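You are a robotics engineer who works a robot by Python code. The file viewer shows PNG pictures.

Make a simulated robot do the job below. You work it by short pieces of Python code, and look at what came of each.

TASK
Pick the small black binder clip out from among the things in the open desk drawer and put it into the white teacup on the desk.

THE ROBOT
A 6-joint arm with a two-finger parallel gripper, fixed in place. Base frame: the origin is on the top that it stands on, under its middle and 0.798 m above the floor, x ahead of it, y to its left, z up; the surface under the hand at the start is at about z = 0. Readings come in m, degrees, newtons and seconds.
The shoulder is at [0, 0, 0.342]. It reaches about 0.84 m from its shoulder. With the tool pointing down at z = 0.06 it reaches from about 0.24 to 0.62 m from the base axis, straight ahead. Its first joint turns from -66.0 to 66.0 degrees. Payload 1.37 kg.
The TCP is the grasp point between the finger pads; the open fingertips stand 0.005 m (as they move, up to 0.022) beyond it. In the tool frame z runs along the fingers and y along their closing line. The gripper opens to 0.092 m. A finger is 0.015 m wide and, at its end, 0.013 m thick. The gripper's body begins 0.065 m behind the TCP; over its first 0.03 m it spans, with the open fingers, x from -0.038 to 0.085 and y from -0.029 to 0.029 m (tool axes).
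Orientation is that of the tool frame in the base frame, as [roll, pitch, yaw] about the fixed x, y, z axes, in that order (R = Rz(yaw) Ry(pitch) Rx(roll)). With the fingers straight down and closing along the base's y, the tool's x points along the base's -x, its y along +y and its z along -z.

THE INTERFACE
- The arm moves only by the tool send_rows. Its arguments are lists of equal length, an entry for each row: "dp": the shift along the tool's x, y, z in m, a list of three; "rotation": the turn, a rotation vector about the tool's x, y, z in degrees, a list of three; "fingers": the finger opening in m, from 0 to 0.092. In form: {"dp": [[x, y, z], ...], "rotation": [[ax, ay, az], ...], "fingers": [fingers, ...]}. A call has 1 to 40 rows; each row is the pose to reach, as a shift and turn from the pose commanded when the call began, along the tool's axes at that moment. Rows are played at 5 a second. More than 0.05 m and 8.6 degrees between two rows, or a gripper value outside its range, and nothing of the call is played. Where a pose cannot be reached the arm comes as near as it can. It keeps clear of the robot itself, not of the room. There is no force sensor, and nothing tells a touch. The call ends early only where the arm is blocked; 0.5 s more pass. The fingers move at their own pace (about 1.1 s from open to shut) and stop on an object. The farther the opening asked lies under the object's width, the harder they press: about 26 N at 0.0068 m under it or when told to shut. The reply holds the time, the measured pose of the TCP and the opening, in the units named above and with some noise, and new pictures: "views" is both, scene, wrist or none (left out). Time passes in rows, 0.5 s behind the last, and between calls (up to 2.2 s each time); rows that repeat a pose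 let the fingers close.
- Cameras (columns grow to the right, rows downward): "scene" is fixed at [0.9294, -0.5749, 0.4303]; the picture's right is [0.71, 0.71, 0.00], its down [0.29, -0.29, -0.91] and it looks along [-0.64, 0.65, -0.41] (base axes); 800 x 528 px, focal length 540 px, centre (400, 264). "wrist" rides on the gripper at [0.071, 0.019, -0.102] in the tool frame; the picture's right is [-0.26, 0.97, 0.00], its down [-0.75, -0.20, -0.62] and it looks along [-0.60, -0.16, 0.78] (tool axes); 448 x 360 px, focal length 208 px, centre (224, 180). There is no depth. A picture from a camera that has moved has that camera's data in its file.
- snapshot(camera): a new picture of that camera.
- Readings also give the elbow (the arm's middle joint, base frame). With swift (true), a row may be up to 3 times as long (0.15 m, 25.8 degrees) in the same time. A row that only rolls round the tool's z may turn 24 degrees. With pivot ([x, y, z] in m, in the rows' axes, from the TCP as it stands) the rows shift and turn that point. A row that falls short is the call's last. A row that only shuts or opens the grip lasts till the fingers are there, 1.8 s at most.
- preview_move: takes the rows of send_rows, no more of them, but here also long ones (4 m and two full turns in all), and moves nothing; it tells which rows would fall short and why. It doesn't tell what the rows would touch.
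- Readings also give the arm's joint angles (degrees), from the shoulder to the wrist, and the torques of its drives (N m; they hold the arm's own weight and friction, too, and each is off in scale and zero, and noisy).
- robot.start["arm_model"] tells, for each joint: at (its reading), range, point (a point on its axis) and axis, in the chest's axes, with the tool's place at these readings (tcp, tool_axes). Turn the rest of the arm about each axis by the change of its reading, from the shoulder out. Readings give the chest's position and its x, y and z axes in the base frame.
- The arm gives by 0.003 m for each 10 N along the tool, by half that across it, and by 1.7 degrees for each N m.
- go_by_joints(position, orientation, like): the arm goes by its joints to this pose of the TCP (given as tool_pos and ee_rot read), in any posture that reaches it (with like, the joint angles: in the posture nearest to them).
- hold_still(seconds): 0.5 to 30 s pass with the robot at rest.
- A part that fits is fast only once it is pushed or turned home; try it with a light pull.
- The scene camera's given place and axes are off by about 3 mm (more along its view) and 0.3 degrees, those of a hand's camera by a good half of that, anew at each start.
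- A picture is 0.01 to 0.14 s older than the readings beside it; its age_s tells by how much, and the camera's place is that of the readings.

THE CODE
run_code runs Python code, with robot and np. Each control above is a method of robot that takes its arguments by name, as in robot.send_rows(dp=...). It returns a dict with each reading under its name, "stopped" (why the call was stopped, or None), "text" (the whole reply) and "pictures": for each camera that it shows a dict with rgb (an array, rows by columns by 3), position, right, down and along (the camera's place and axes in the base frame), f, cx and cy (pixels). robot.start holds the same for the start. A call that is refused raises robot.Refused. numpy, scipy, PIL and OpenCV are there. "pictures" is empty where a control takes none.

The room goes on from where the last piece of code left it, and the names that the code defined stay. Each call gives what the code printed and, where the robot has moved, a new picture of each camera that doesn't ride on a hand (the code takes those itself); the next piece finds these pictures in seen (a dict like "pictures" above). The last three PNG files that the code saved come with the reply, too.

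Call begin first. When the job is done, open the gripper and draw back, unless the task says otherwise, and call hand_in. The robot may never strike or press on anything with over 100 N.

Request:
begin()

```text
The code runs in /workdir/runs/start0.
time: 0.0
tool_pos: [0.4755, 0.0533, 0.2736]
ee_rot: [180.0, 0.0, 180.0]
width: 0.0918
joint angles: [-6.4, 36.2, 0.0, 90.9, 0.0, 53.0, 6.4]
joint torques: [0.21, -15.14, -0.33, -3.95, 0.02, 0.05, 0.02]
elbow: [0.234, 0.0236, 0.6141]
chest position: [-0.0002, -0.0001, 0.3415]
chest axes: [[1.0, 0.0, 0.0], [0.0, 1.0, 0.0], [0.0, 0.0, 1.0]]
at 0 s; pictures: scene
```

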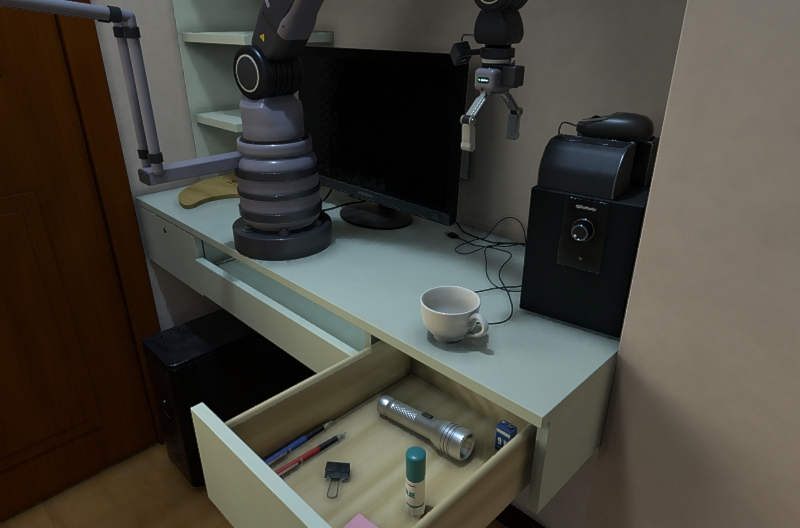

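```python
from PIL import Image
import cv2
print({k:v for k,v in robot.start.items() if k not in('pictures',)})
s=robot.snapshot(camera='scene'); print(s.keys())
sp=s['pictures']['scene']; print({k:v for k,v in sp.items() if k!='rgb'})
Image.fromarray(sp['rgb']).crop((180,260,620,528)).resize((1320,804),Image.LANCZOS).save('a.png')
w=robot.snapshot(camera='wrist'); wp=w['pictures']['wrist']; print({k:v for k,v in wp.items() if k!='rgb'})
Image.fromarray(wp['rgb']).resize((896,720),Image.LANCZOS).save('b.png')
```

```text
{'stopped': None, 'text': 'time: 0.0\ntool_pos: [0.4755, 0.0533, 0.2736]\nee_rot: [180.0, 0.0, 180.0]\nwidth: 0.0918\njoint angles: [-6.4, 36.2, 0.0, 90.9, 0.0, 53.0, 6.4]\njoint torques: [0.21, -15.14, -0.33, -3.95, 0.02, 0.05, 0.02]\nelbow: [0.234, 0.0236, 0.6141]\nchest position: [-0.0002, -0.0001, 0.3415]\nchest axes: [[1.0, 0.0, 0.0], [0.0, 1.0, 0.0], [0.0, 0.0, 1.0]]', 'time': 0.0, 'tool_pos': [0.4755, 0.0533, 0.2736], 'ee_rot': [180.0, 0.0, 180.0], 'width': 0.0918, 'joint angles': [-6.4, 36.2, 0.0, 90.9, 0.0, 53.0, 6.4], 'joint torques': [0.21, -15.14, -0.33, -3.95, 0.02, 0.05, 0.02], 'elbow': [0.234, 0.0236, 0.6141], 'chest position': [-0.0002, -0.0001, 0.3415], 'chest axes': [[1.0, 0.0, 0.0], [0.0, 1.0, 0.0], [0.0, 0.0, 1.0]], 'arm_model': {'at': [-6.43, 36.15, 0.0, 90.86, -0.01, 52.99, 6.44], 'range': [[-64.0, 64.0], [-84.0, 118.0], [0.0, 0.0], [2.0, 147.0], [-164.0, 164.0], [-115.0, 115.0], [-172.0, 172.0]], 'point': [[0.0, 0.0, -0.122], [0.0, 0.0, 0.0], [0.063, 0.0071, 0.0868], [0.2346, 0.0264, 0.2714], [0.3243, 0.0365, 0.2415], [0.4762, 0.0536, 0.1262], [0.4762, 0.0536, 0.0582]], 'axis': [[0.0, 0.0, -1.0], [-0.1119, 0.9937, 0.0], [0.0, 0.0, 0.0], [-0.1119, 0.9937, 0.0], [0.7935, 0.0894, -0.602], [-0.112, 0.9937, -0.0002], [-0.0001, -0.0002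, -1.0]], 'slides': [False, False, False, False, False, False, False], 'tcp': [0.4762, 0.0536, -0.0678], 'tool_axes': [[-1.0, 0.0, 0.0001], [0.0, 1.0, -0.0002], [-0.0001, -0.0002, -1.0]]}}
dict_keys(['stopped', 'text', 'taken', 'pictures'])
{'position': array([ 0.9294, -0.5749,  0.4303]), 'right': array([0.7088, 0.7054, 0.    ]), 'down': array([ 0.2919, -0.2933, -0.9104]), 'along': array([-0.6422,  0.6452, -0.4138]), 'f': 540.5, 'cx': 400.0, 'cy': 264.0, 'age_s': 0.105}
{'position': array([0.4061, 0.0732, 0.3757]), 'right': array([ 0.2624,  0.965 , -0.0015]), 'down': array([ 0.7523, -0.2036,  0.6266]), 'along': array([ 0.6043, -0.1655, -0.7794]), 'f': 207.8, 'cx': 224.0, 'cy': 180.0, 'age_s': 0.107}
at 0 s; pictures: a.png, b.png
```

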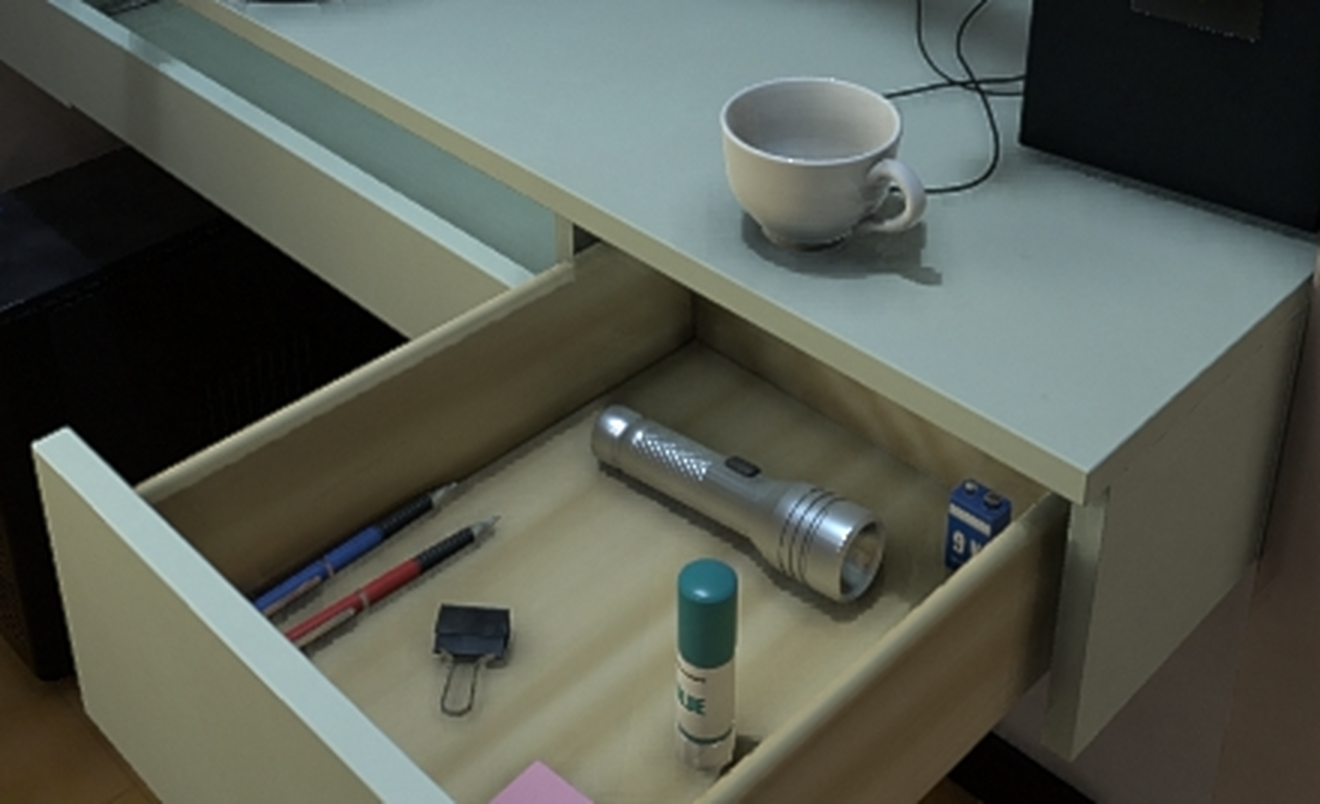

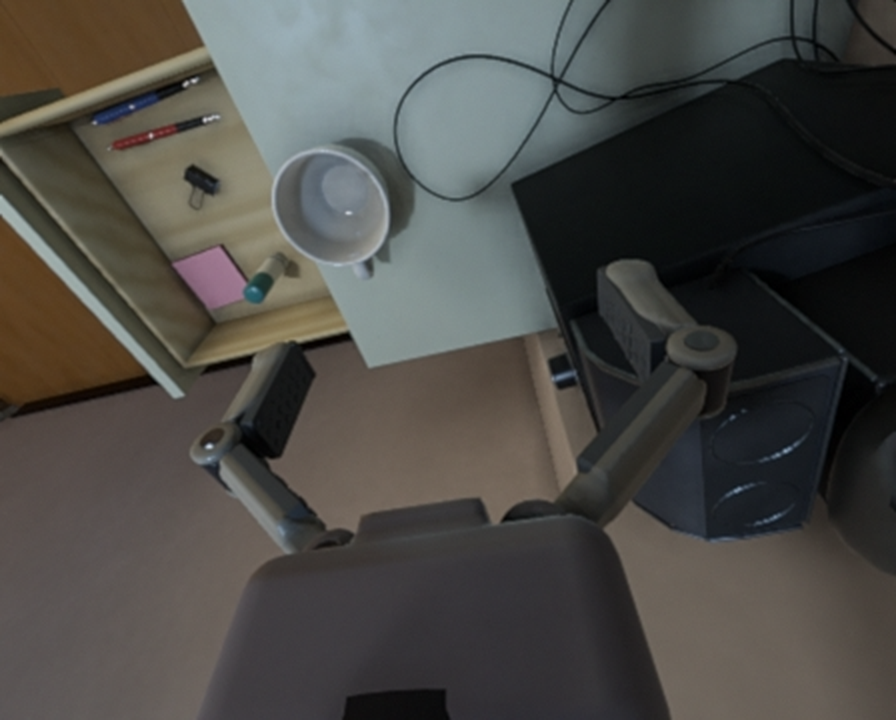

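```python
from scipy.spatial.transform import Rotation as Rot
def ray(p,u,v):
    d=p['along']+p['right']*(u-p['cx'])/p['f']+p['down']*(v-p['cy'])/p['f']
    return np.array(p['position']),d/np.linalg.norm(d)
def tri(*obs):
    A=np.zeros((3,3));b=np.zeros(3);rs=[ray(*o) for o in obs]
    for o,d in rs:
        M=np.eye(3)-np.outer(d,d);A+=M;b+=M@o
    x=np.linalg.solve(A,b)
    return x.round(4),[round(float(np.linalg.norm(np.cross(x-o,d))),4) for o,d in rs]
def onz(p,u,v,z):
    o,d=ray(p,u,v);return (o+d*(z-o[2])/d[2]).round(4)
def proj(p,X):
    r=np.array(X)-p['position'];z=r@p['along']
    return np.array([p['cx']+p['f']*(r@p['right'])/z,p['cy']+p['f']*(r@p['down'])/z])
S=lambda u,v:(sp,180+u/3,260+v/3)
W=lambda u,v:(wp,u/2,v/2)
print('clip',tri(S(472,630),W(202,180)))
print('clip loop',tri(S(455,714),W(194,208)))
print('glue top',tri(S(707,575),W(254,293)))
print('cup rim c',tri(S(811,120),W(331,205)))
print('desk corner',tri(S(1088,473),W(369,367)))
print('red tip',tri(S(498,518),W(220,118)))
print('blue tip',tri(S(458,484),W(200,79)))
print('pink corner',tri(S(538,762),W(220,245)))
print('drawer front top',onz(*S(66,428),-0.015),onz(*S(34,444),-0.015),onz(*S(450,800),-0.015))
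print('drawer side',onz(*S(140,488),-0.03),onz(*S(575,262),-0.03),onz(*S(1060,495),-0.03),onz(*S(700,800),-0.03))
print('desk edge',onz(*S(210,0),0),onz(*S(1088,473),0),onz(*S(1316,272),0))
print('speaker',onz(*S(1020,145),0))
```

```text
clip (array([ 0.469 , -0.2402, -0.1363]), [0.0038, 0.0038])
clip loop (array([ 0.4961, -0.273 , -0.142 ]), [0.0046, 0.0046])
glue top (array([ 0.5836, -0.2062, -0.0499]), [0.0041, 0.0041])
cup rim c (array([ 0.4887, -0.0365,  0.0586]), [0.0055, 0.0055])
desk corner (array([ 0.6881, -0.098 , -0.0017]), [0.0038, 0.0038])
red tip (array([ 0.419 , -0.1829, -0.138 ]), [0.0039, 0.0039])
blue tip (array([ 0.3837, -0.1813, -0.1381]), [0.0048, 0.0048])
pink corner (array([ 0.5449, -0.2672, -0.1365]), [0.0044, 0.0044])
drawer front top [ 0.3606 -0.3606 -0.015 ] [ 0.3608 -0.3749 -0.015 ] [ 0.6214 -0.361  -0.015 ]
drawer side [ 0.3996 -0.3499 -0.03  ] [ 0.4025 -0.1073 -0.03  ] [ 0.6738 -0.0831 -0.03  ] [ 0.6698 -0.2953 -0.03  ]
desk edge [ 0.0403 -0.0975  0.    ] [ 0.6913 -0.0964  0.    ] [0.6921 0.1043 0.    ]
speaker [0.5234 0.1102 0.    ]
at 0 s; pictures: none, as the robot has not moved
```

```python
cmdP=np.array([0.4757,0.0534,0.2736]); cmdR=Rot.from_euler('xyz',[180,0,180],degrees=True); grip=0.092
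def Rdown(yaw): # yaw about base z from start orientation
    return Rot.from_euler('z',yaw,degrees=True)*Rot.from_euler('xyz',[180,0,180],degrees=True)
def rows(P,R,g,step=0.03,rstep=6,hold=1):
    d=cmdR.inv().apply(np.array(P)-cmdP); rv=(cmdR.inv()*R).as_rotvec(degrees=True)
    n=int(max(1,np.ceil(np.linalg.norm(d)/step),np.ceil(np.linalg.norm(rv)/rstep)))
    ts=[(i+1)/n for i in range(n)]+[1]*hold
    return dict(dp=[(d*t).tolist() for t in ts],rotation=[(rv*t).tolist() for t in ts],fingers=[g]*len(ts))
def show(r):
    print({k:r.get(k) for k in('time','tool_pos','ee_rot','width','joint angles','joint torques','stopped')})
def move(P,R=None,g=None,step=0.03,rstep=6,hold=1,views='wrist'):
    global cmdP,cmdR,grip
    R=cmdR if R is None else R; g=grip if g is None else g
    r=robot.send_rows(**rows(P,R,g,step,rstep,hold),views=views)
    cmdP=np.array(P,float);cmdR=R;grip=g
    show(r)
    if r['stopped']: print(r['text'])
    return r
def savew(p,name,k=2.5):
    im=Image.fromarray(p['rgb']); im.resize((int(im.width*k),int(im.height*k)),Image.LANCZOS).save(name)
def crop(p,box,k,name):
    im=Image.fromarray(p['rgb']).crop(box); im.resize((int(im.width*k),int(im.height*k)),Image.BICUBIC).save(name)
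print(robot.preview_move(**rows([0.47,-0.24,0.2],Rdown(-50),0.092))['text'])
r=move([0.47,-0.24,0.2],Rdown(-50))
w1=robot.snapshot(camera='wrist')['pictures']['wrist']
r=move([0.47,-0.24,0.06],Rdown(-50))
w2=robot.snapshot(camera='wrist')['pictures']['wrist']
savew(w1,'a.png');savew(w2,'b.png')
```

```text
every row is in reach
{'time': 2.7, 'tool_pos': [0.4703, -0.2395, 0.2009], 'ee_rot': [179.8, 0.1, 129.9], 'width': 0.0918, 'joint angles': [27.0, 49.4, 0.0, 80.6, 0.2, 49.9, 22.8], 'joint torques': [0.19, -18.37, -0.16, -3.27, -0.06, -0.06, 0.02], 'stopped': None}
{'time': 4.2, 'tool_pos': [0.4701, -0.2403, 0.0596], 'ee_rot': [179.8, 0.1, 130.1], 'width': 0.0918, 'joint angles': [27.0, 65.2, 0.0, 79.0, 0.1, 35.6, 22.7], 'joint torques': [0.46, -18.62, -0.06, -3.2, 0.02, 0.11, -0.05], 'stopped': None}
at 4 s; pictures: scene, a.png, b.png
```

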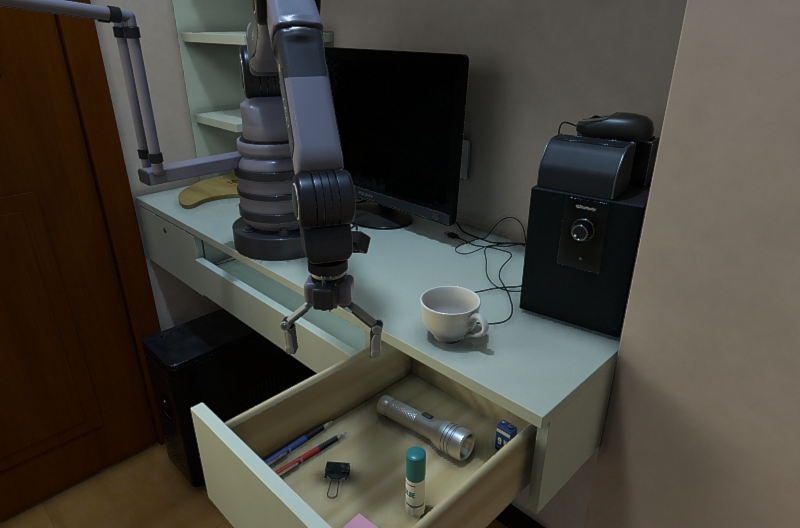

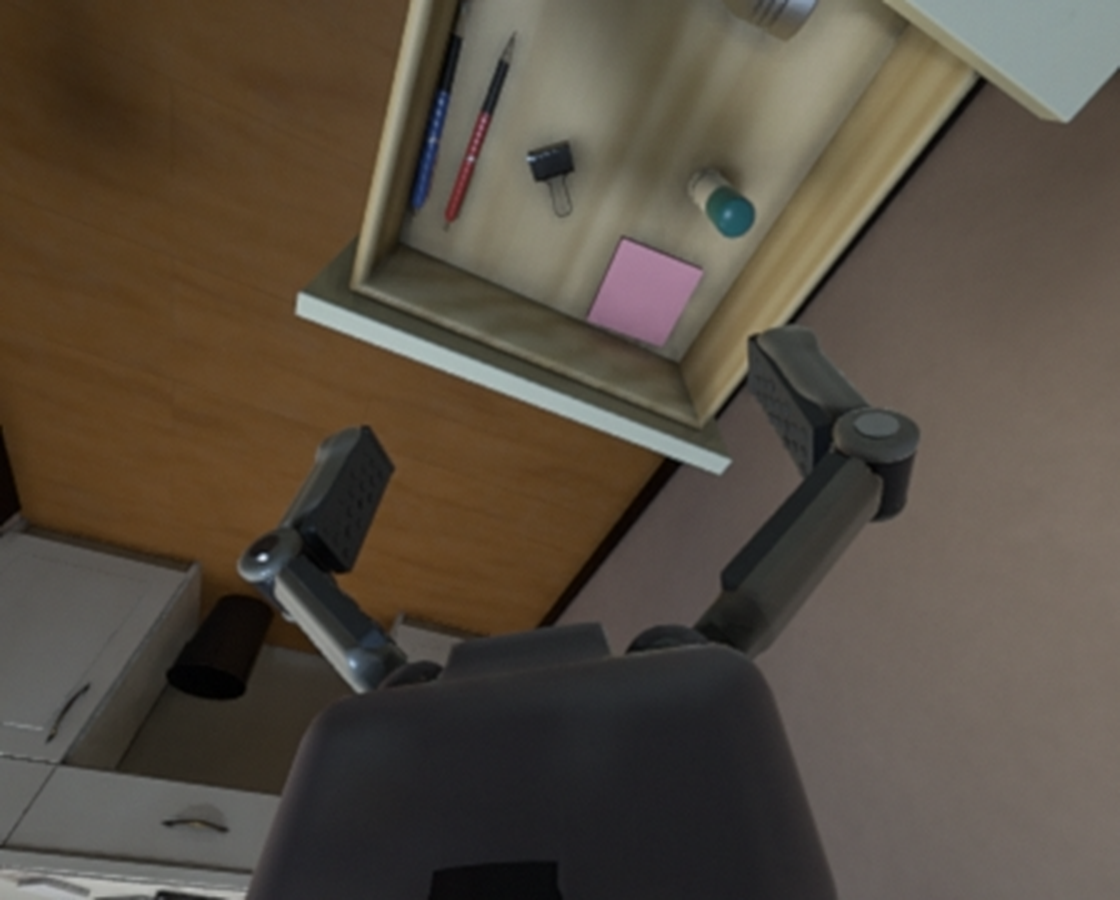

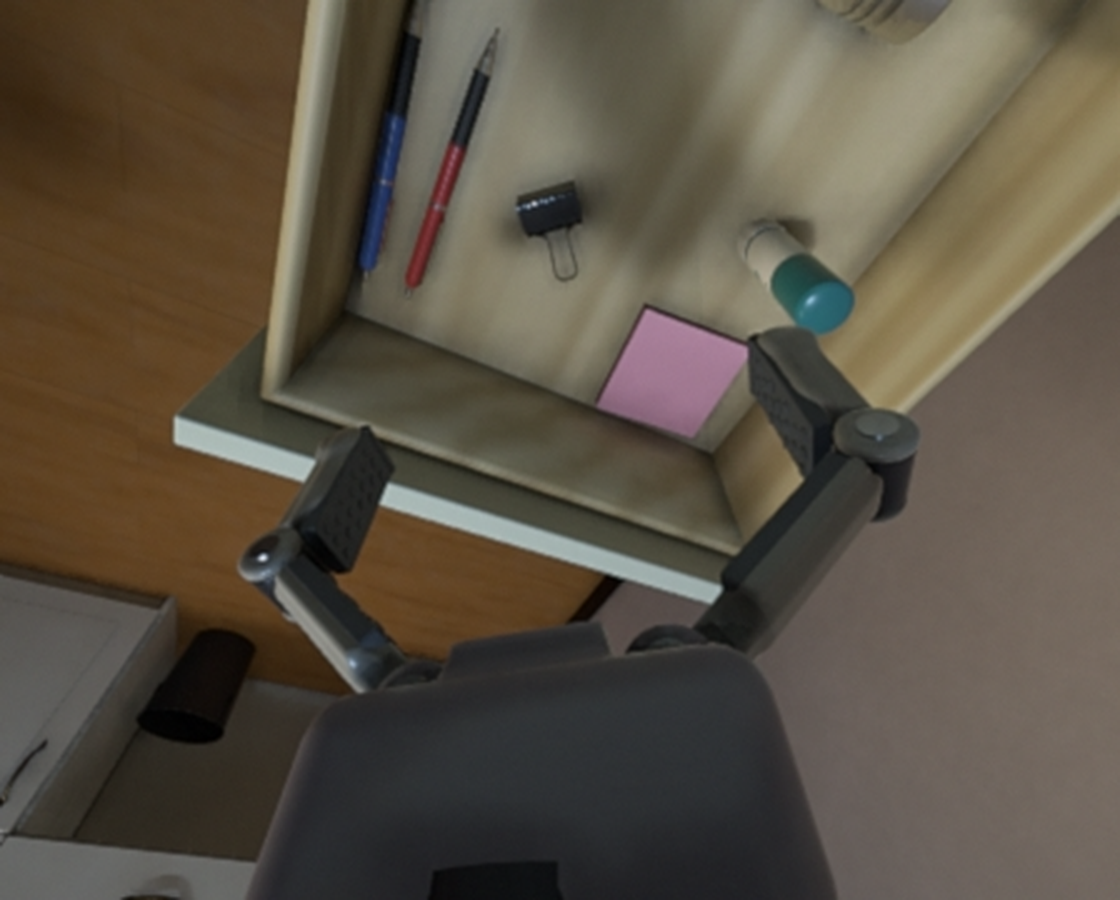

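```python
A=lambda u,v:(w1,u/2.5,v/2.5); B=lambda u,v:(w2,u/2.5,v/2.5)
print('clip',tri(A(550,161),B(549,208),S(472,630)))
print('loop',tri(A(563,216),B(567,280),S(455,714)))
print('pink',tri(A(622,237),B(646,305),S(538,762)))
print('red tip',tri(A(515,32),B(497,29),S(498,518)))
print('front corner top outer',tri(A(297,316),B(175,443),S(34,444)))
print('front corner top inner',tri(A(299,293),B(175,416),S(66,428)))
print('floor corner', tri(A(401,243),B(347,311)), onz(*A(401,243),-0.14),onz(*B(347,311),-0.14))
print('wall top corner', tri(A(352,288),B(263,398)))
print('wall top',onz(*B(263,398),-0.03),onz(*B(308,0),-0.03),onz(*B(345,0),-0.03))
print('glue',tri(A(735,219),B(828,307),S(707,572)))
s2=robot.snapshot(camera='scene')['pictures']['scene']
crop(s2,(305,445,375,510),12,'a.png')
crop(w2,(190,55,260,125),12,'b.png')
```

```text
clip (array([ 0.466 , -0.2407, -0.1394]), [0.0034, 0.0025, 0.0058])
loop (array([ 0.4927, -0.2735, -0.1457]), [0.0036, 0.003, 0.0067])
pink (array([ 0.5423, -0.2668, -0.1411]), [0.0033, 0.0024, 0.0055])
red tip (array([ 0.4139, -0.1818, -0.1434]), [0.0032, 0.0028, 0.0059])
front corner top outer (array([ 0.345 , -0.3733, -0.0216]), [0.004, 0.0022, 0.0054])
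front corner top inner (array([ 0.3439, -0.3581, -0.0228]), [0.0035, 0.0018, 0.005])
floor corner (array([ 0.375 , -0.3534, -0.1491]), [0.001, 0.001]) [ 0.3772 -0.3501 -0.14  ] [ 0.3759 -0.3478 -0.14  ]
wall top corner (array([ 0.3656, -0.3593, -0.0521]), [0.0003, 0.0003])
wall top [ 0.3729 -0.3398 -0.03  ] [ 0.3716 -0.1958 -0.03  ] [ 0.3809 -0.1914 -0.03  ]
glue (array([ 0.5827, -0.2068, -0.0512]), [0.0037, 0.0017, 0.0053])
at 4 s; pictures: a.png, b.png
```

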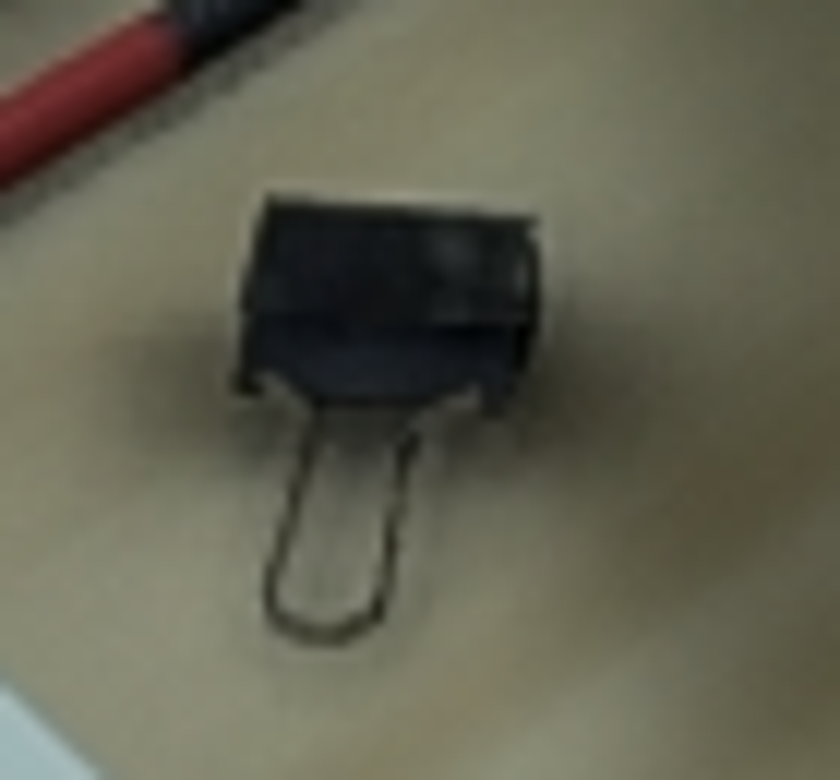

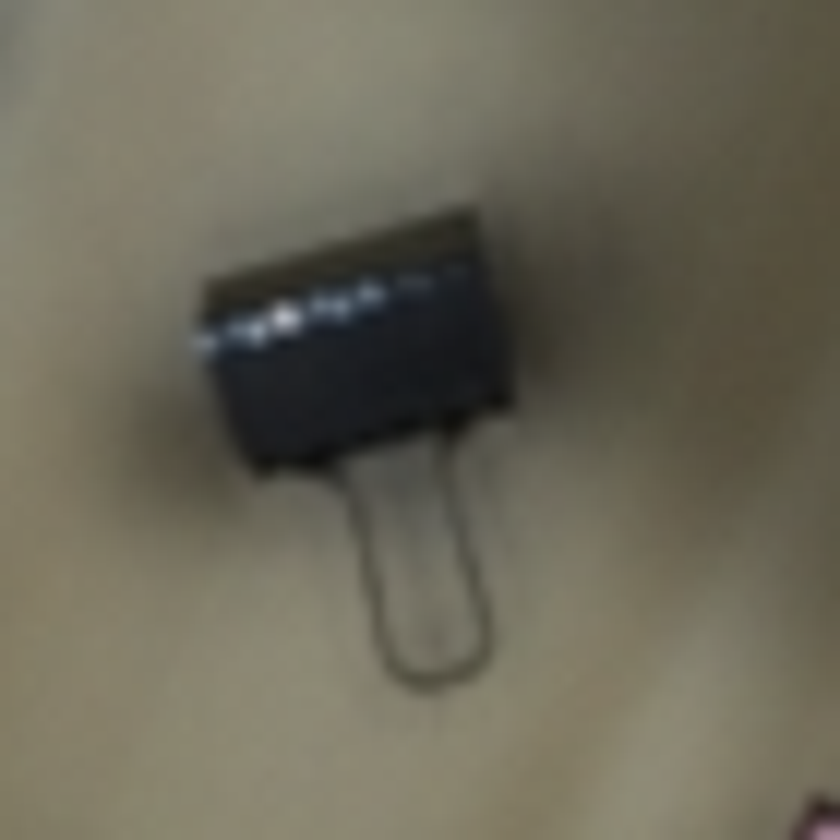

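```python
r=move([0.445,-0.255,0.0],g=0.06,hold=3)
w3=robot.snapshot(camera='wrist')['pictures']['wrist']
r=move([0.515,-0.215,0.0],hold=3)
w4=robot.snapshot(camera='wrist')['pictures']['wrist']
r=move([0.467,-0.24,-0.01],hold=0)
r=move([0.467,-0.24,-0.06],hold=3,step=0.02)
w5=robot.snapshot(camera='wrist')['pictures']['wrist']
X=[0.472,-0.247,-0.142]
boxes={}
for n,p in (('3',w3),('4',w4),('5',w5)):
    u,v=proj(p,X).astype(int); boxes[n]=(u-45,v-45,u+45,v+45); crop(p,boxes[n],10,f'c{n}.png')
print(boxes)
```

```text
{'time': 5.4, 'tool_pos': [0.4454, -0.255, -0.0005], 'ee_rot': [179.7, 0.1, 130.1], 'width': 0.0599, 'joint angles': [29.9, 71.6, 0.0, 79.6, 0.2, 28.6, 19.9], 'joint torques': [0.41, -19.1, -0.33, -2.25, 0.03, 0.05, 0.09], 'stopped': None}
{'time': 6.7, 'tool_pos': [0.5151, -0.2151, 0.0002], 'ee_rot': [179.8, 0.1, 130.1], 'width': 0.0599, 'joint angles': [22.7, 76.9, 0.0, 64.1, 0.1, 38.8, 27.1], 'joint torques': [0.15, -19.47, -0.47, -3.52, 0.02, -0.11, -0.02], 'stopped': None}
{'time': 7.5, 'tool_pos': [0.4656, -0.2395, -0.0112], 'ee_rot': [179.7, 0.2, 130.1], 'width': 0.0599, 'joint angles': [27.2, 74.2, 0.0, 75.0, 0.3, 30.5, 22.4], 'joint torques': [-0.03, -19.1, -0.21, -3.13, -0.06, 0.12, 0.04], 'stopped': None}
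{'time': 8.8, 'tool_pos': [0.4662, -0.2402, -0.0589], 'ee_rot': [179.8, 0.1, 130.1], 'width': 0.0599, 'joint angles': [27.3, 81.6, 0.0, 68.8, 0.2, 29.4, 22.5], 'joint torques': [0.26, -20.03, -0.38, -2.14, 0.03, 0.05, 0.02], 'stopped': None}
{'3': (np.int64(203), np.int64(55), np.int64(293), np.int64(145)), '4': (np.int64(134), np.int64(61), np.int64(224), np.int64(151)), '5': (np.int64(181), np.int64(80), np.int64(271), np.int64(170))}
at 9 s; pictures: scene, c3.png, c4.png, c5.png
```

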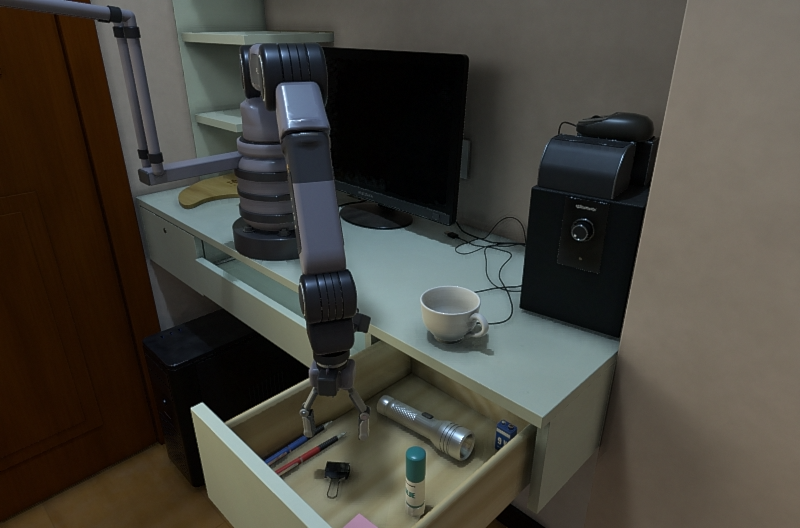

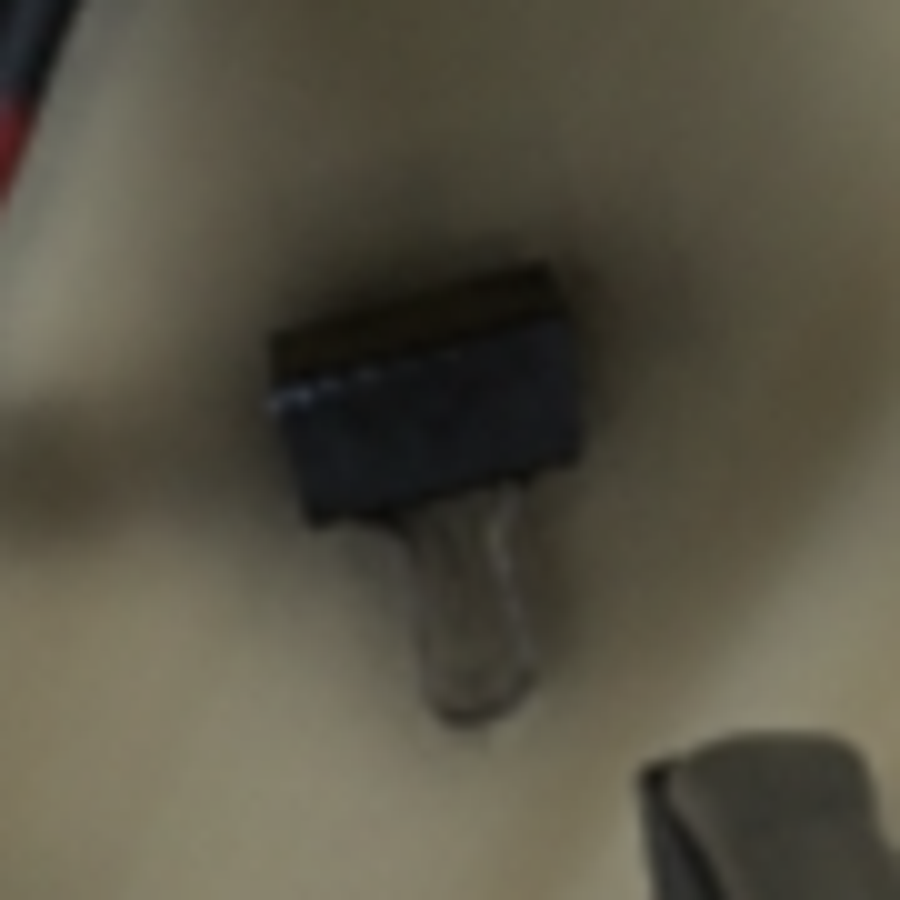

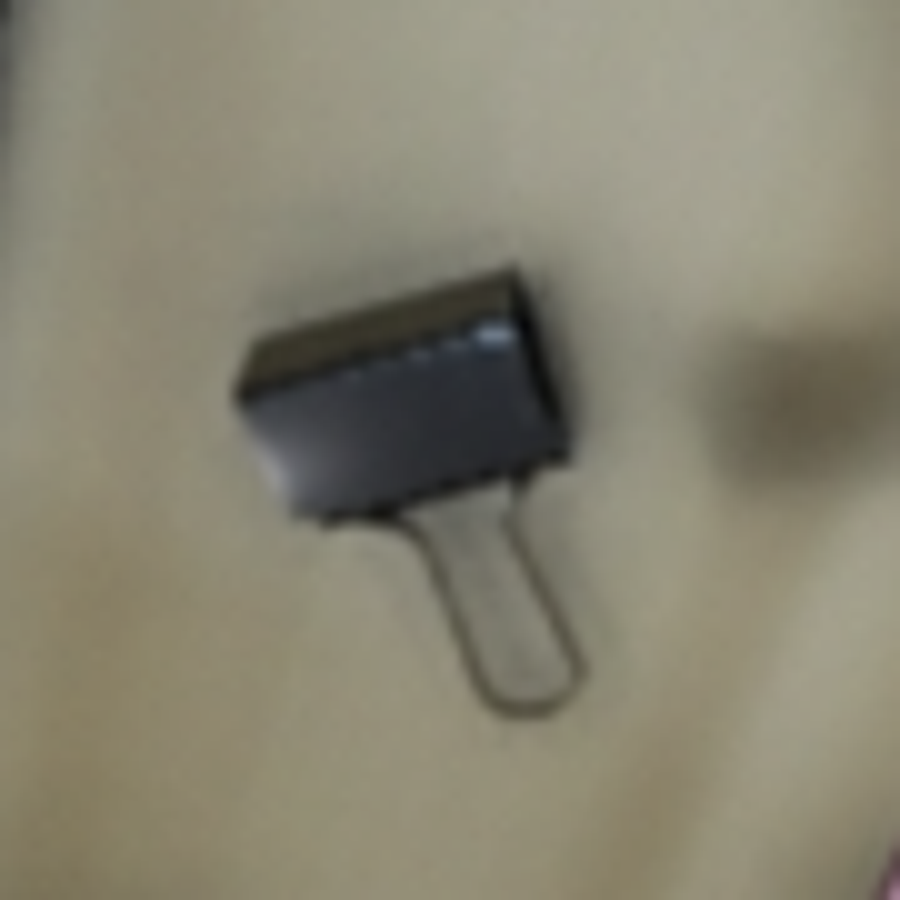

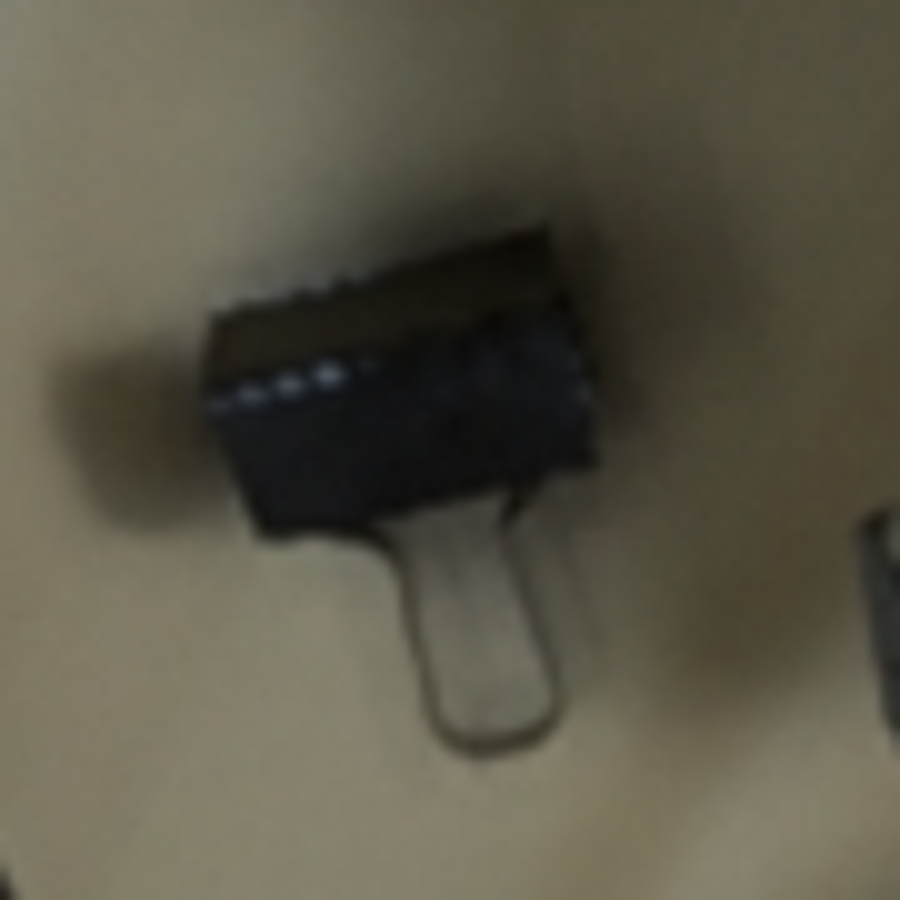

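```python
C=lambda n,u,v:({'3':w3,'4':w4,'5':w5}[n],boxes[n][0]+u/10,boxes[n][1]+v/10)
B2=lambda u,v:(w2,190+u/12,55+v/12)
pts={
'backL low':[C('3',272,335),C('4',258,340),C('5',213,315),B2(205,282)],
'backR low':[C('3',548,262),C('4',517,267),C('5',548,228),B2(474,207)],
'backL top':[C('3',270,403),C('4',233,400),C('5',203,405),B2(196,343)],
'backR top':[C('3',572,317),C('4',515,328),C('5',575,303),B2(487,265)],
'jawL':[C('3',310,527),C('4',297,520),C('5',258,541),B2(252,477)],
'jawR':[C('3',582,460),C('4',573,460),C('5',598,466),B2(516,408)],
'loop':[C('3',472,720),C('4',535,714),C('5',493,751),B2(437,687)],
}
Q={}
for k,o in pts.items():
    Q[k],res=tri(*o);print(k,Q[k],res)
for a,b in(('backL low','backR low'),('backL top','backR top'),('jawL','jawR')):
    d=Q[b]-Q[a];print(np.linalg.norm(d),np.degrees(np.arctan2(d[1],d[0])),(Q[a]+Q[b])/2)
savew(w5,'a.png')
crop(seen['scene'],(260,330,420,510),5,'b.png')
```

```text
backL low [ 0.4473 -0.2449 -0.1452] [0.0007, 0.0004, 0.0003, 0.0008]
backR low [ 0.4718 -0.2253 -0.1461] [0.0008, 0.0004, 0.0003, 0.0009]
backL top [ 0.4484 -0.2481 -0.133 ] [0.0007, 0.0005, 0.0001, 0.0008]
backR top [ 0.4742 -0.2273 -0.1341] [0.0007, 0.0003, 0.0005, 0.0011]
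jawL [ 0.4585 -0.2587 -0.1337] [0.0007, 0.0004, 0.0008, 0.0005]
jawR [ 0.4846 -0.2409 -0.1397] [0.0007, 0.0006, 0.0003, 0.001]
loop [ 0.491  -0.2762 -0.1457] [0.0006, 0.0005, 0.0003, 0.0008]
0.03138821434870103 38.65980825409008 [ 0.45955 -0.2351  -0.14565]
0.033158558472888996 38.875813939537515 [ 0.4613  -0.2377  -0.13355]
0.03215664783524547 34.293688173029615 [ 0.47155 -0.2498  -0.1367 ]
at 9 s; pictures: a.png, b.png
```

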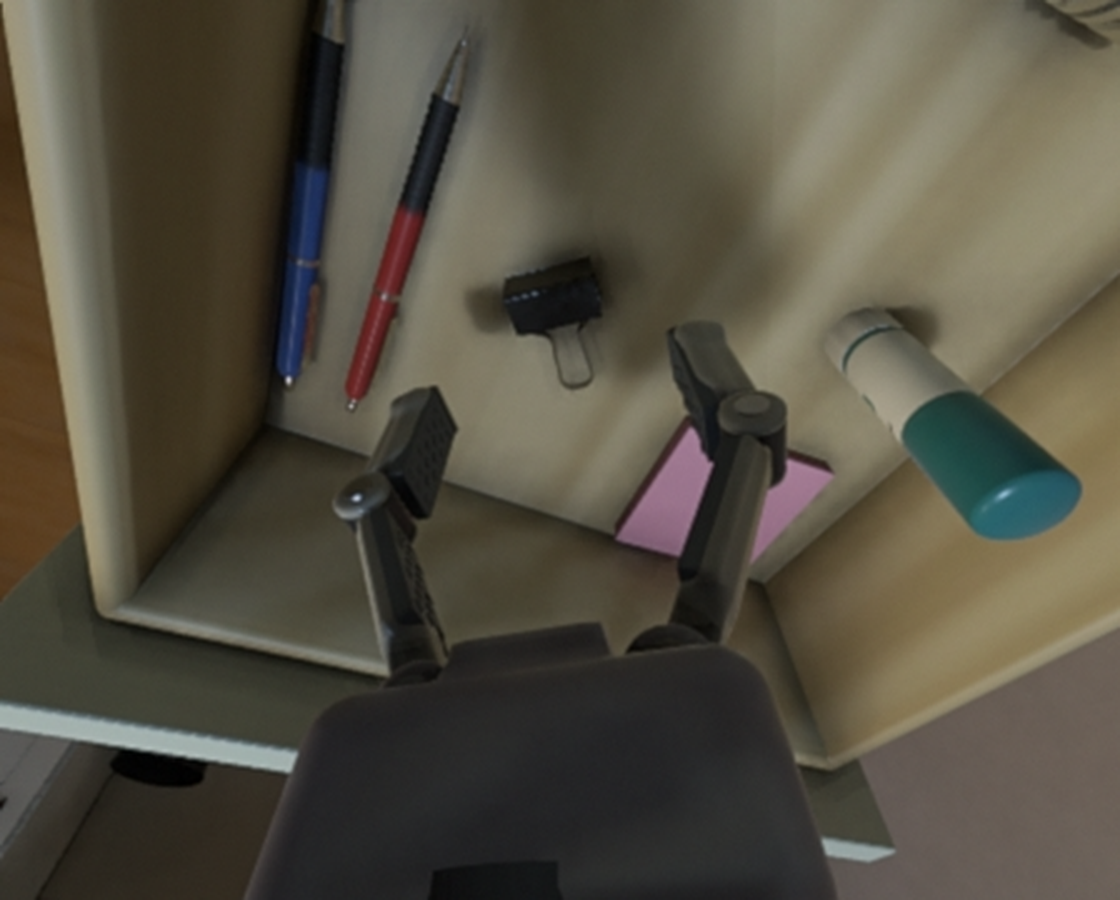

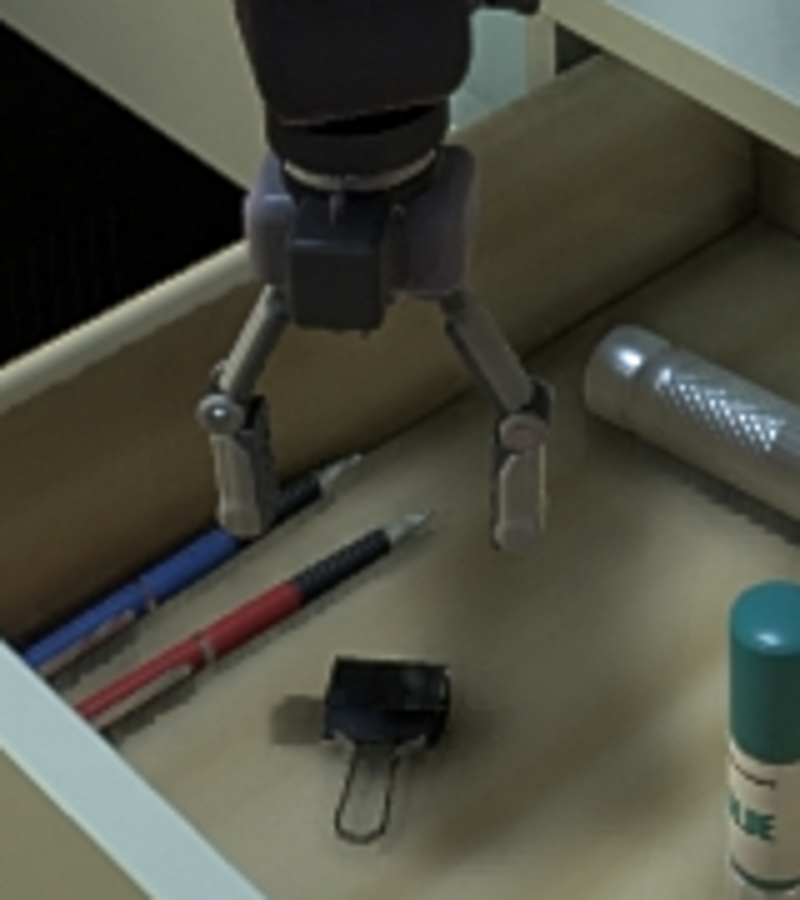

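```python
r=move([0.4648,-0.2417,-0.06],Rdown(-51.3),g=0.031,hold=5)
w6=robot.snapshot(camera='wrist')['pictures']['wrist']; s6=robot.snapshot(camera='scene')['pictures']['scene']; r6=r
r=move(cmdP,g=0.05,hold=4)
w7=robot.snapshot(camera='wrist')['pictures']['wrist']; s7=robot.snapshot(camera='scene')['pictures']['scene']; r7=r
crop(w6,(150,90,310,220),7,'a.png');crop(w7,(150,90,310,220),7,'b.png')
crop(s6,(290,390,390,510),8,'c.png')
```

```text
{'time': 10.1, 'tool_pos': [0.4658, -0.2421, -0.0598], 'ee_rot': [179.9, 0.1, 128.6], 'width': 0.0307, 'joint angles': [27.5, 81.5, 0.0, 69.1, 0.2, 29.2, 23.8], 'joint torques': [-0.14, -19.55, -0.35, -2.61, -0.02, 0.03, 0.01], 'stopped': None}
{'time': 11.7, 'tool_pos': [0.4657, -0.2421, -0.0598], 'ee_rot': [179.9, 0.1, 128.6], 'width': 0.0501, 'joint angles': [27.5, 81.5, 0.0, 69.1, 0.1, 29.2, 23.8], 'joint torques': [0.45, -19.21, -0.33, -2.45, 0.0, 0.01, -0.03], 'stopped': None}
at 12 s; pictures: scene, a.png, b.png, c.png
```

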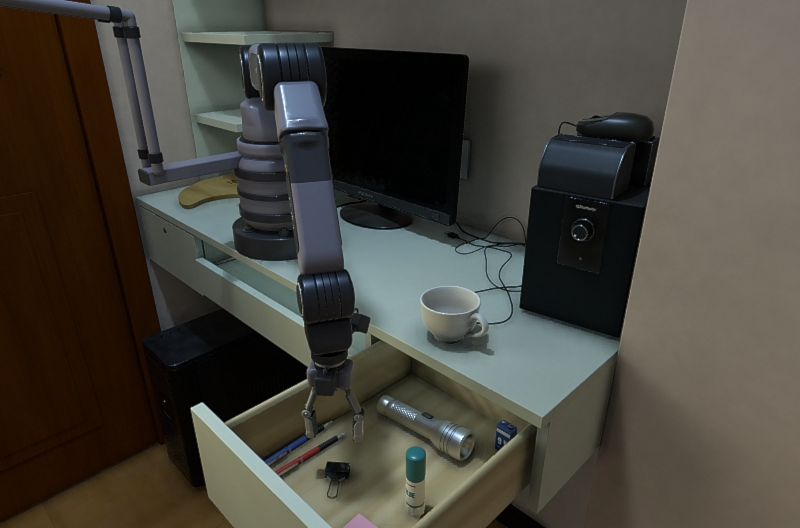

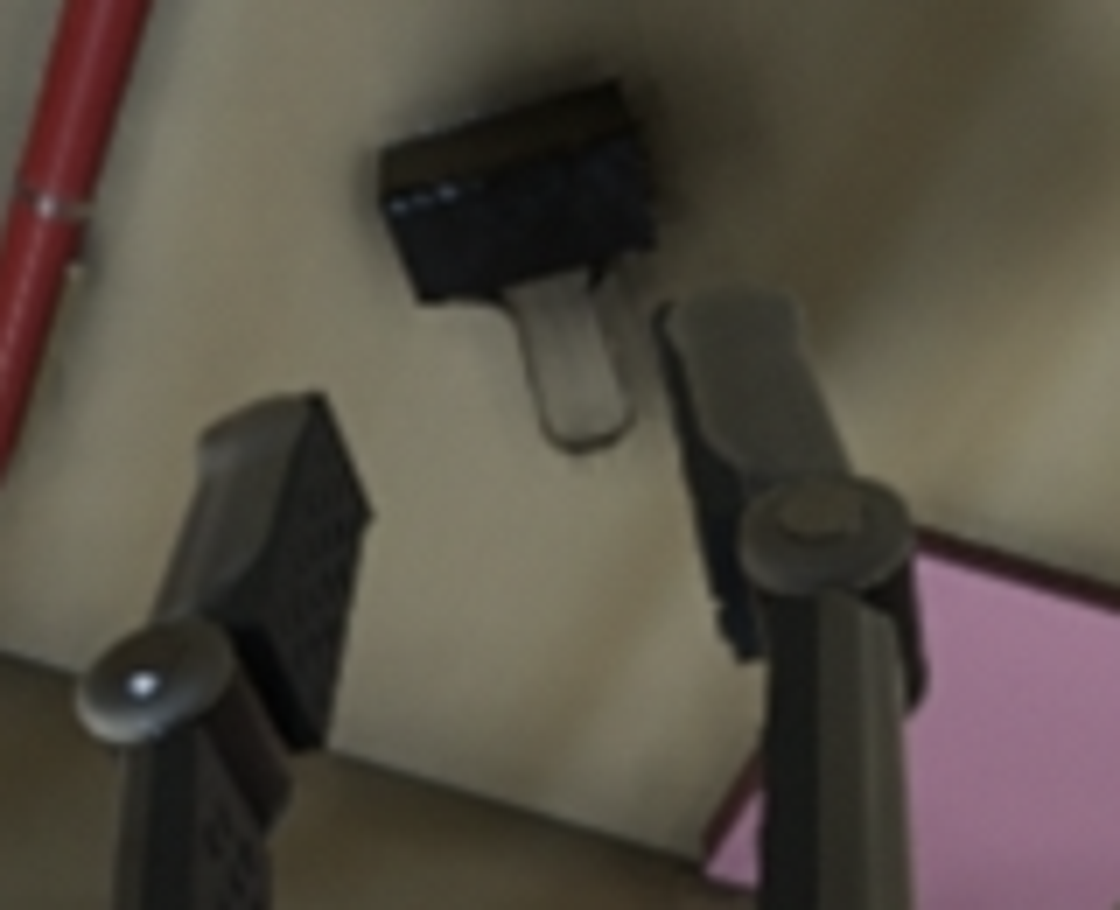

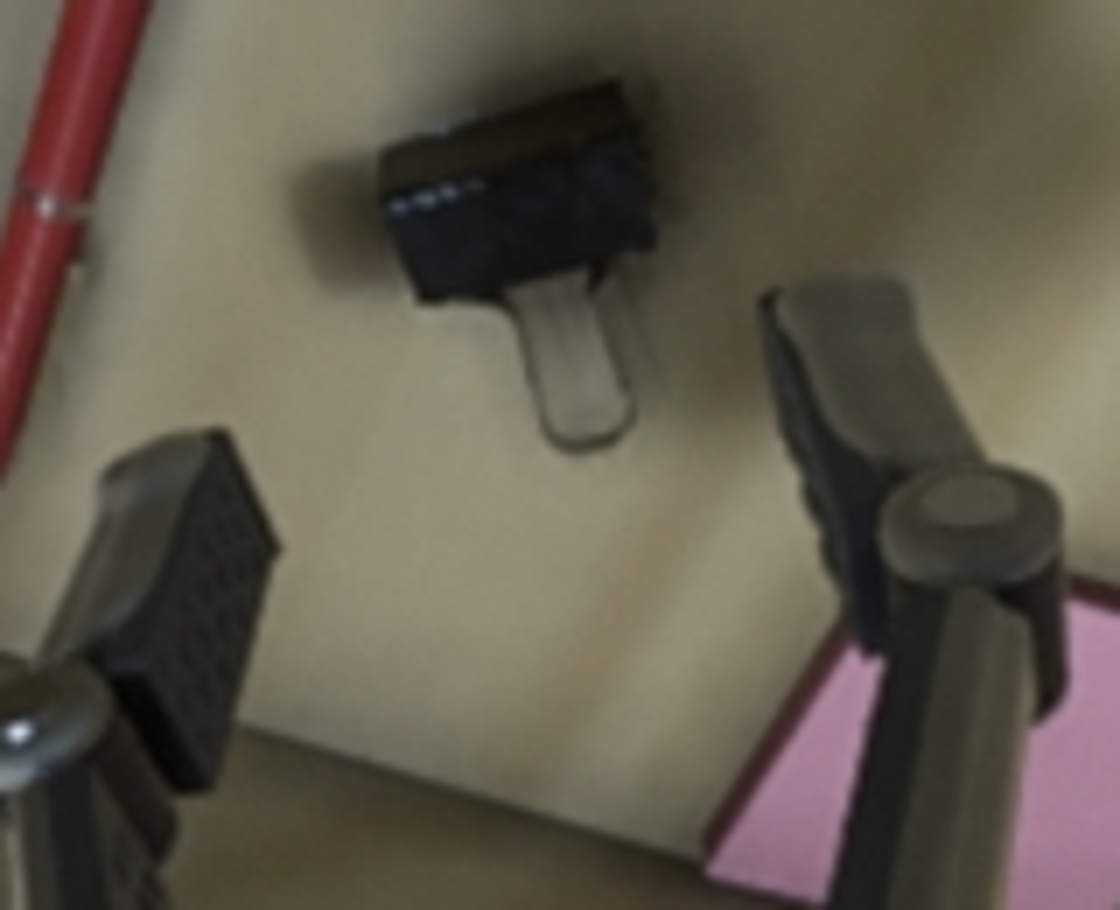

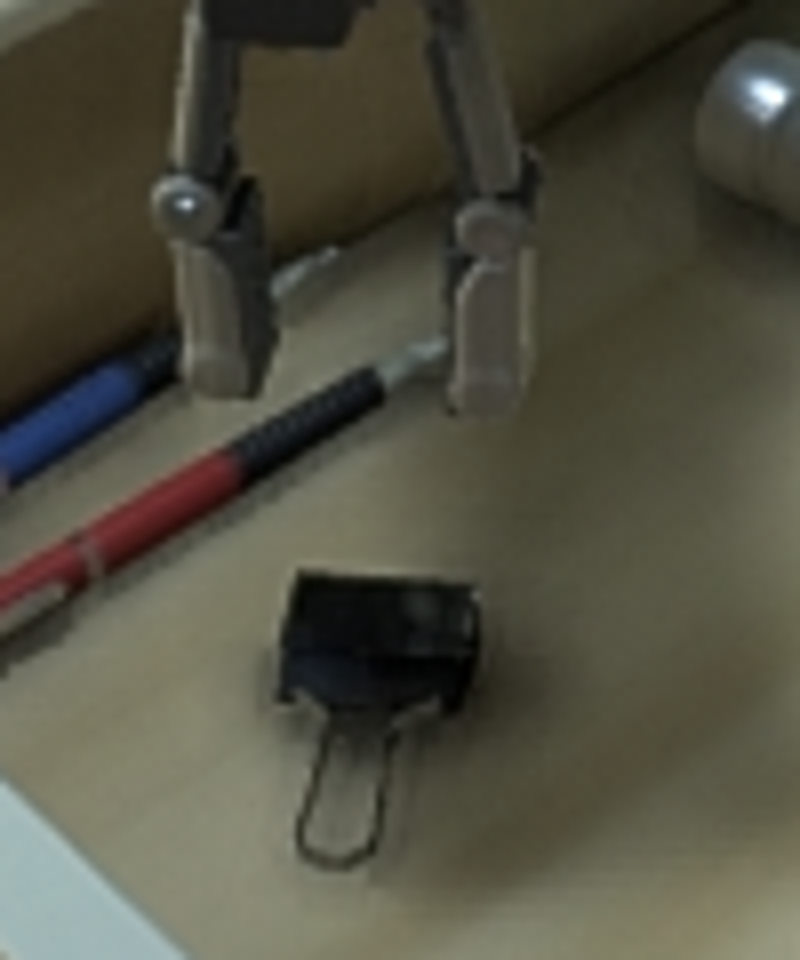

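```python
def toolray(p,r,u,v):
    R=Rot.from_euler('xyz',r['ee_rot'],degrees=True);o,d=ray(p,u,v)
    return R.inv().apply(o-np.array(r['tool_pos'])),R.inv().apply(d)
def hit(p,r,u,v,ax,val):
    o,d=toolray(p,r,u,v);return (o+d*(val-o[ax])/d[ax]).round(4)
D=lambda u,v:(150+u/7,90+v/7)
for p,r_,w,L1,L2,R1 in((w6,r6,0.0307,(322,393),(373,516),(657,313)),(w7,r7,0.05,(224,428),(281,547),(757,301))):
    print(w,'L near',hit(p,r_,*D(*L1),0,0.0075),hit(p,r_,*D(*L1),1,-w/2),'L far',hit(p,r_,*D(*L2),0,-0.0075),hit(p,r_,*D(*L2),1,-w/2),'R near',hit(p,r_,*D(*R1),0,0.0075))
print('open',hit(w7,r7,367/2.5,427/2.5,0,0.0075),hit(w7,r7,395/2.5,466/2.5,0,-0.0075),hit(w7,r7,750/2.5,338/2.5,0,0.0075))
R7=Rot.from_euler('xyz',r7['ee_rot'],degrees=True)
for k in Q: print(k,R7.inv().apply(Q[k]-np.array(r7['tool_pos'])).round(4))
for uv in((465,32),(410,210),(352,405)):
    x=onz(w5,uv[0]/2.5,uv[1]/2.5,-0.141);print('pen',x,R7.inv().apply(x-np.array(r7['tool_pos'])).round(4))
# scene-based check of finger height relative to clip
E=lambda u,v:(s6,290+u/8,390+v/8)
for uv in((250,398),(450,412)):
    o,d=ray(*E(*uv)); o2=R7.inv().apply(o-np.array(r6['tool_pos']));d2=R7.inv().apply(d);print('scene tip',(o2+d2*(-0.0075-o2[0])/d2[0]).round(4))
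for uv,x in(((298,570),0.008),((476,585),0.008),((325,868),-0.043)):
    o,d=ray(*E(*uv)); o2=R7.inv().apply(o-np.array(r6['tool_pos']));d2=R7.inv().apply(d);print('scene clip',(o2+d2*(x-o2[0])/d2[0]).round(4))
```

```text
0.0307 L near [ 0.0075 -0.0169  0.0235] [ 0.0101 -0.0154  0.0184] L far [-0.0075 -0.0167  0.0236] [-0.0045 -0.0154  0.0189] R near [0.0075 0.0162 0.0231]
0.05 L near [ 0.0075 -0.0266  0.0212] [ 0.0096 -0.025   0.0171] L far [-0.0075 -0.0265  0.0217] [-0.005  -0.025   0.0177] R near [0.0075 0.0254 0.0205]
open [ 0.0075 -0.0482  0.0064] [-0.0075 -0.0483  0.008 ] [0.0075 0.0472 0.006 ]
backL low [ 0.0094 -0.0163  0.0854]
backR low [0.0095 0.0151 0.0863]
backL top [ 0.0062 -0.0174  0.0732]
backR top [0.0064 0.0157 0.0743]
jawL [-0.0084 -0.0161  0.0739]
jawR [-0.0107  0.0154  0.0799]
loop [-0.0423 -0.0017  0.086 ]
pen [ 0.4117 -0.1838 -0.141 ] [ 0.0794 -0.006   0.0811]
pen [ 0.4098 -0.2351 -0.141 ] [ 0.0405 -0.0395  0.0811]
pen [ 0.4074 -0.3211 -0.141 ] [-0.0252 -0.095   0.0811]
scene tip [-0.0075 -0.01    0.0191]
scene tip [-0.0075  0.0237  0.0188]
scene clip [ 0.008  -0.0086  0.0715]
scene clip [0.008  0.0229 0.0716]
scene clip [-0.043   0.0072  0.0846]
at 12 s; pictures: none, as the robot has not moved
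```

```python
print(robot.preview_move(**rows([0.4645,-0.2418,-0.123],cmdR,0.05))['text'])
r=move([0.4643,-0.2417,-0.108],step=0.012,hold=3)
w8=robot.snapshot(camera='wrist')['pictures']['wrist']; s8=robot.snapshot(camera='scene')['pictures']['scene']; r8=r
crop(w8,(150,90,310,220),7,'a.png');crop(s8,(290,400,390,510),8,'b.png')
```

```text
every row is in reach
{'time': 13.4, 'tool_pos': [0.4658, -0.242, -0.1077], 'ee_rot': [179.9, 0.2, 128.6], 'width': 0.0501, 'joint angles': [27.5, 89.1, 0.0, 61.6, 0.2, 29.1, 23.8], 'joint torques': [0.01, -19.7, -0.56, -2.26, 0.0, 0.04, -0.05], 'stopped': None}
at 13 s; pictures: scene, a.png, b.png
```

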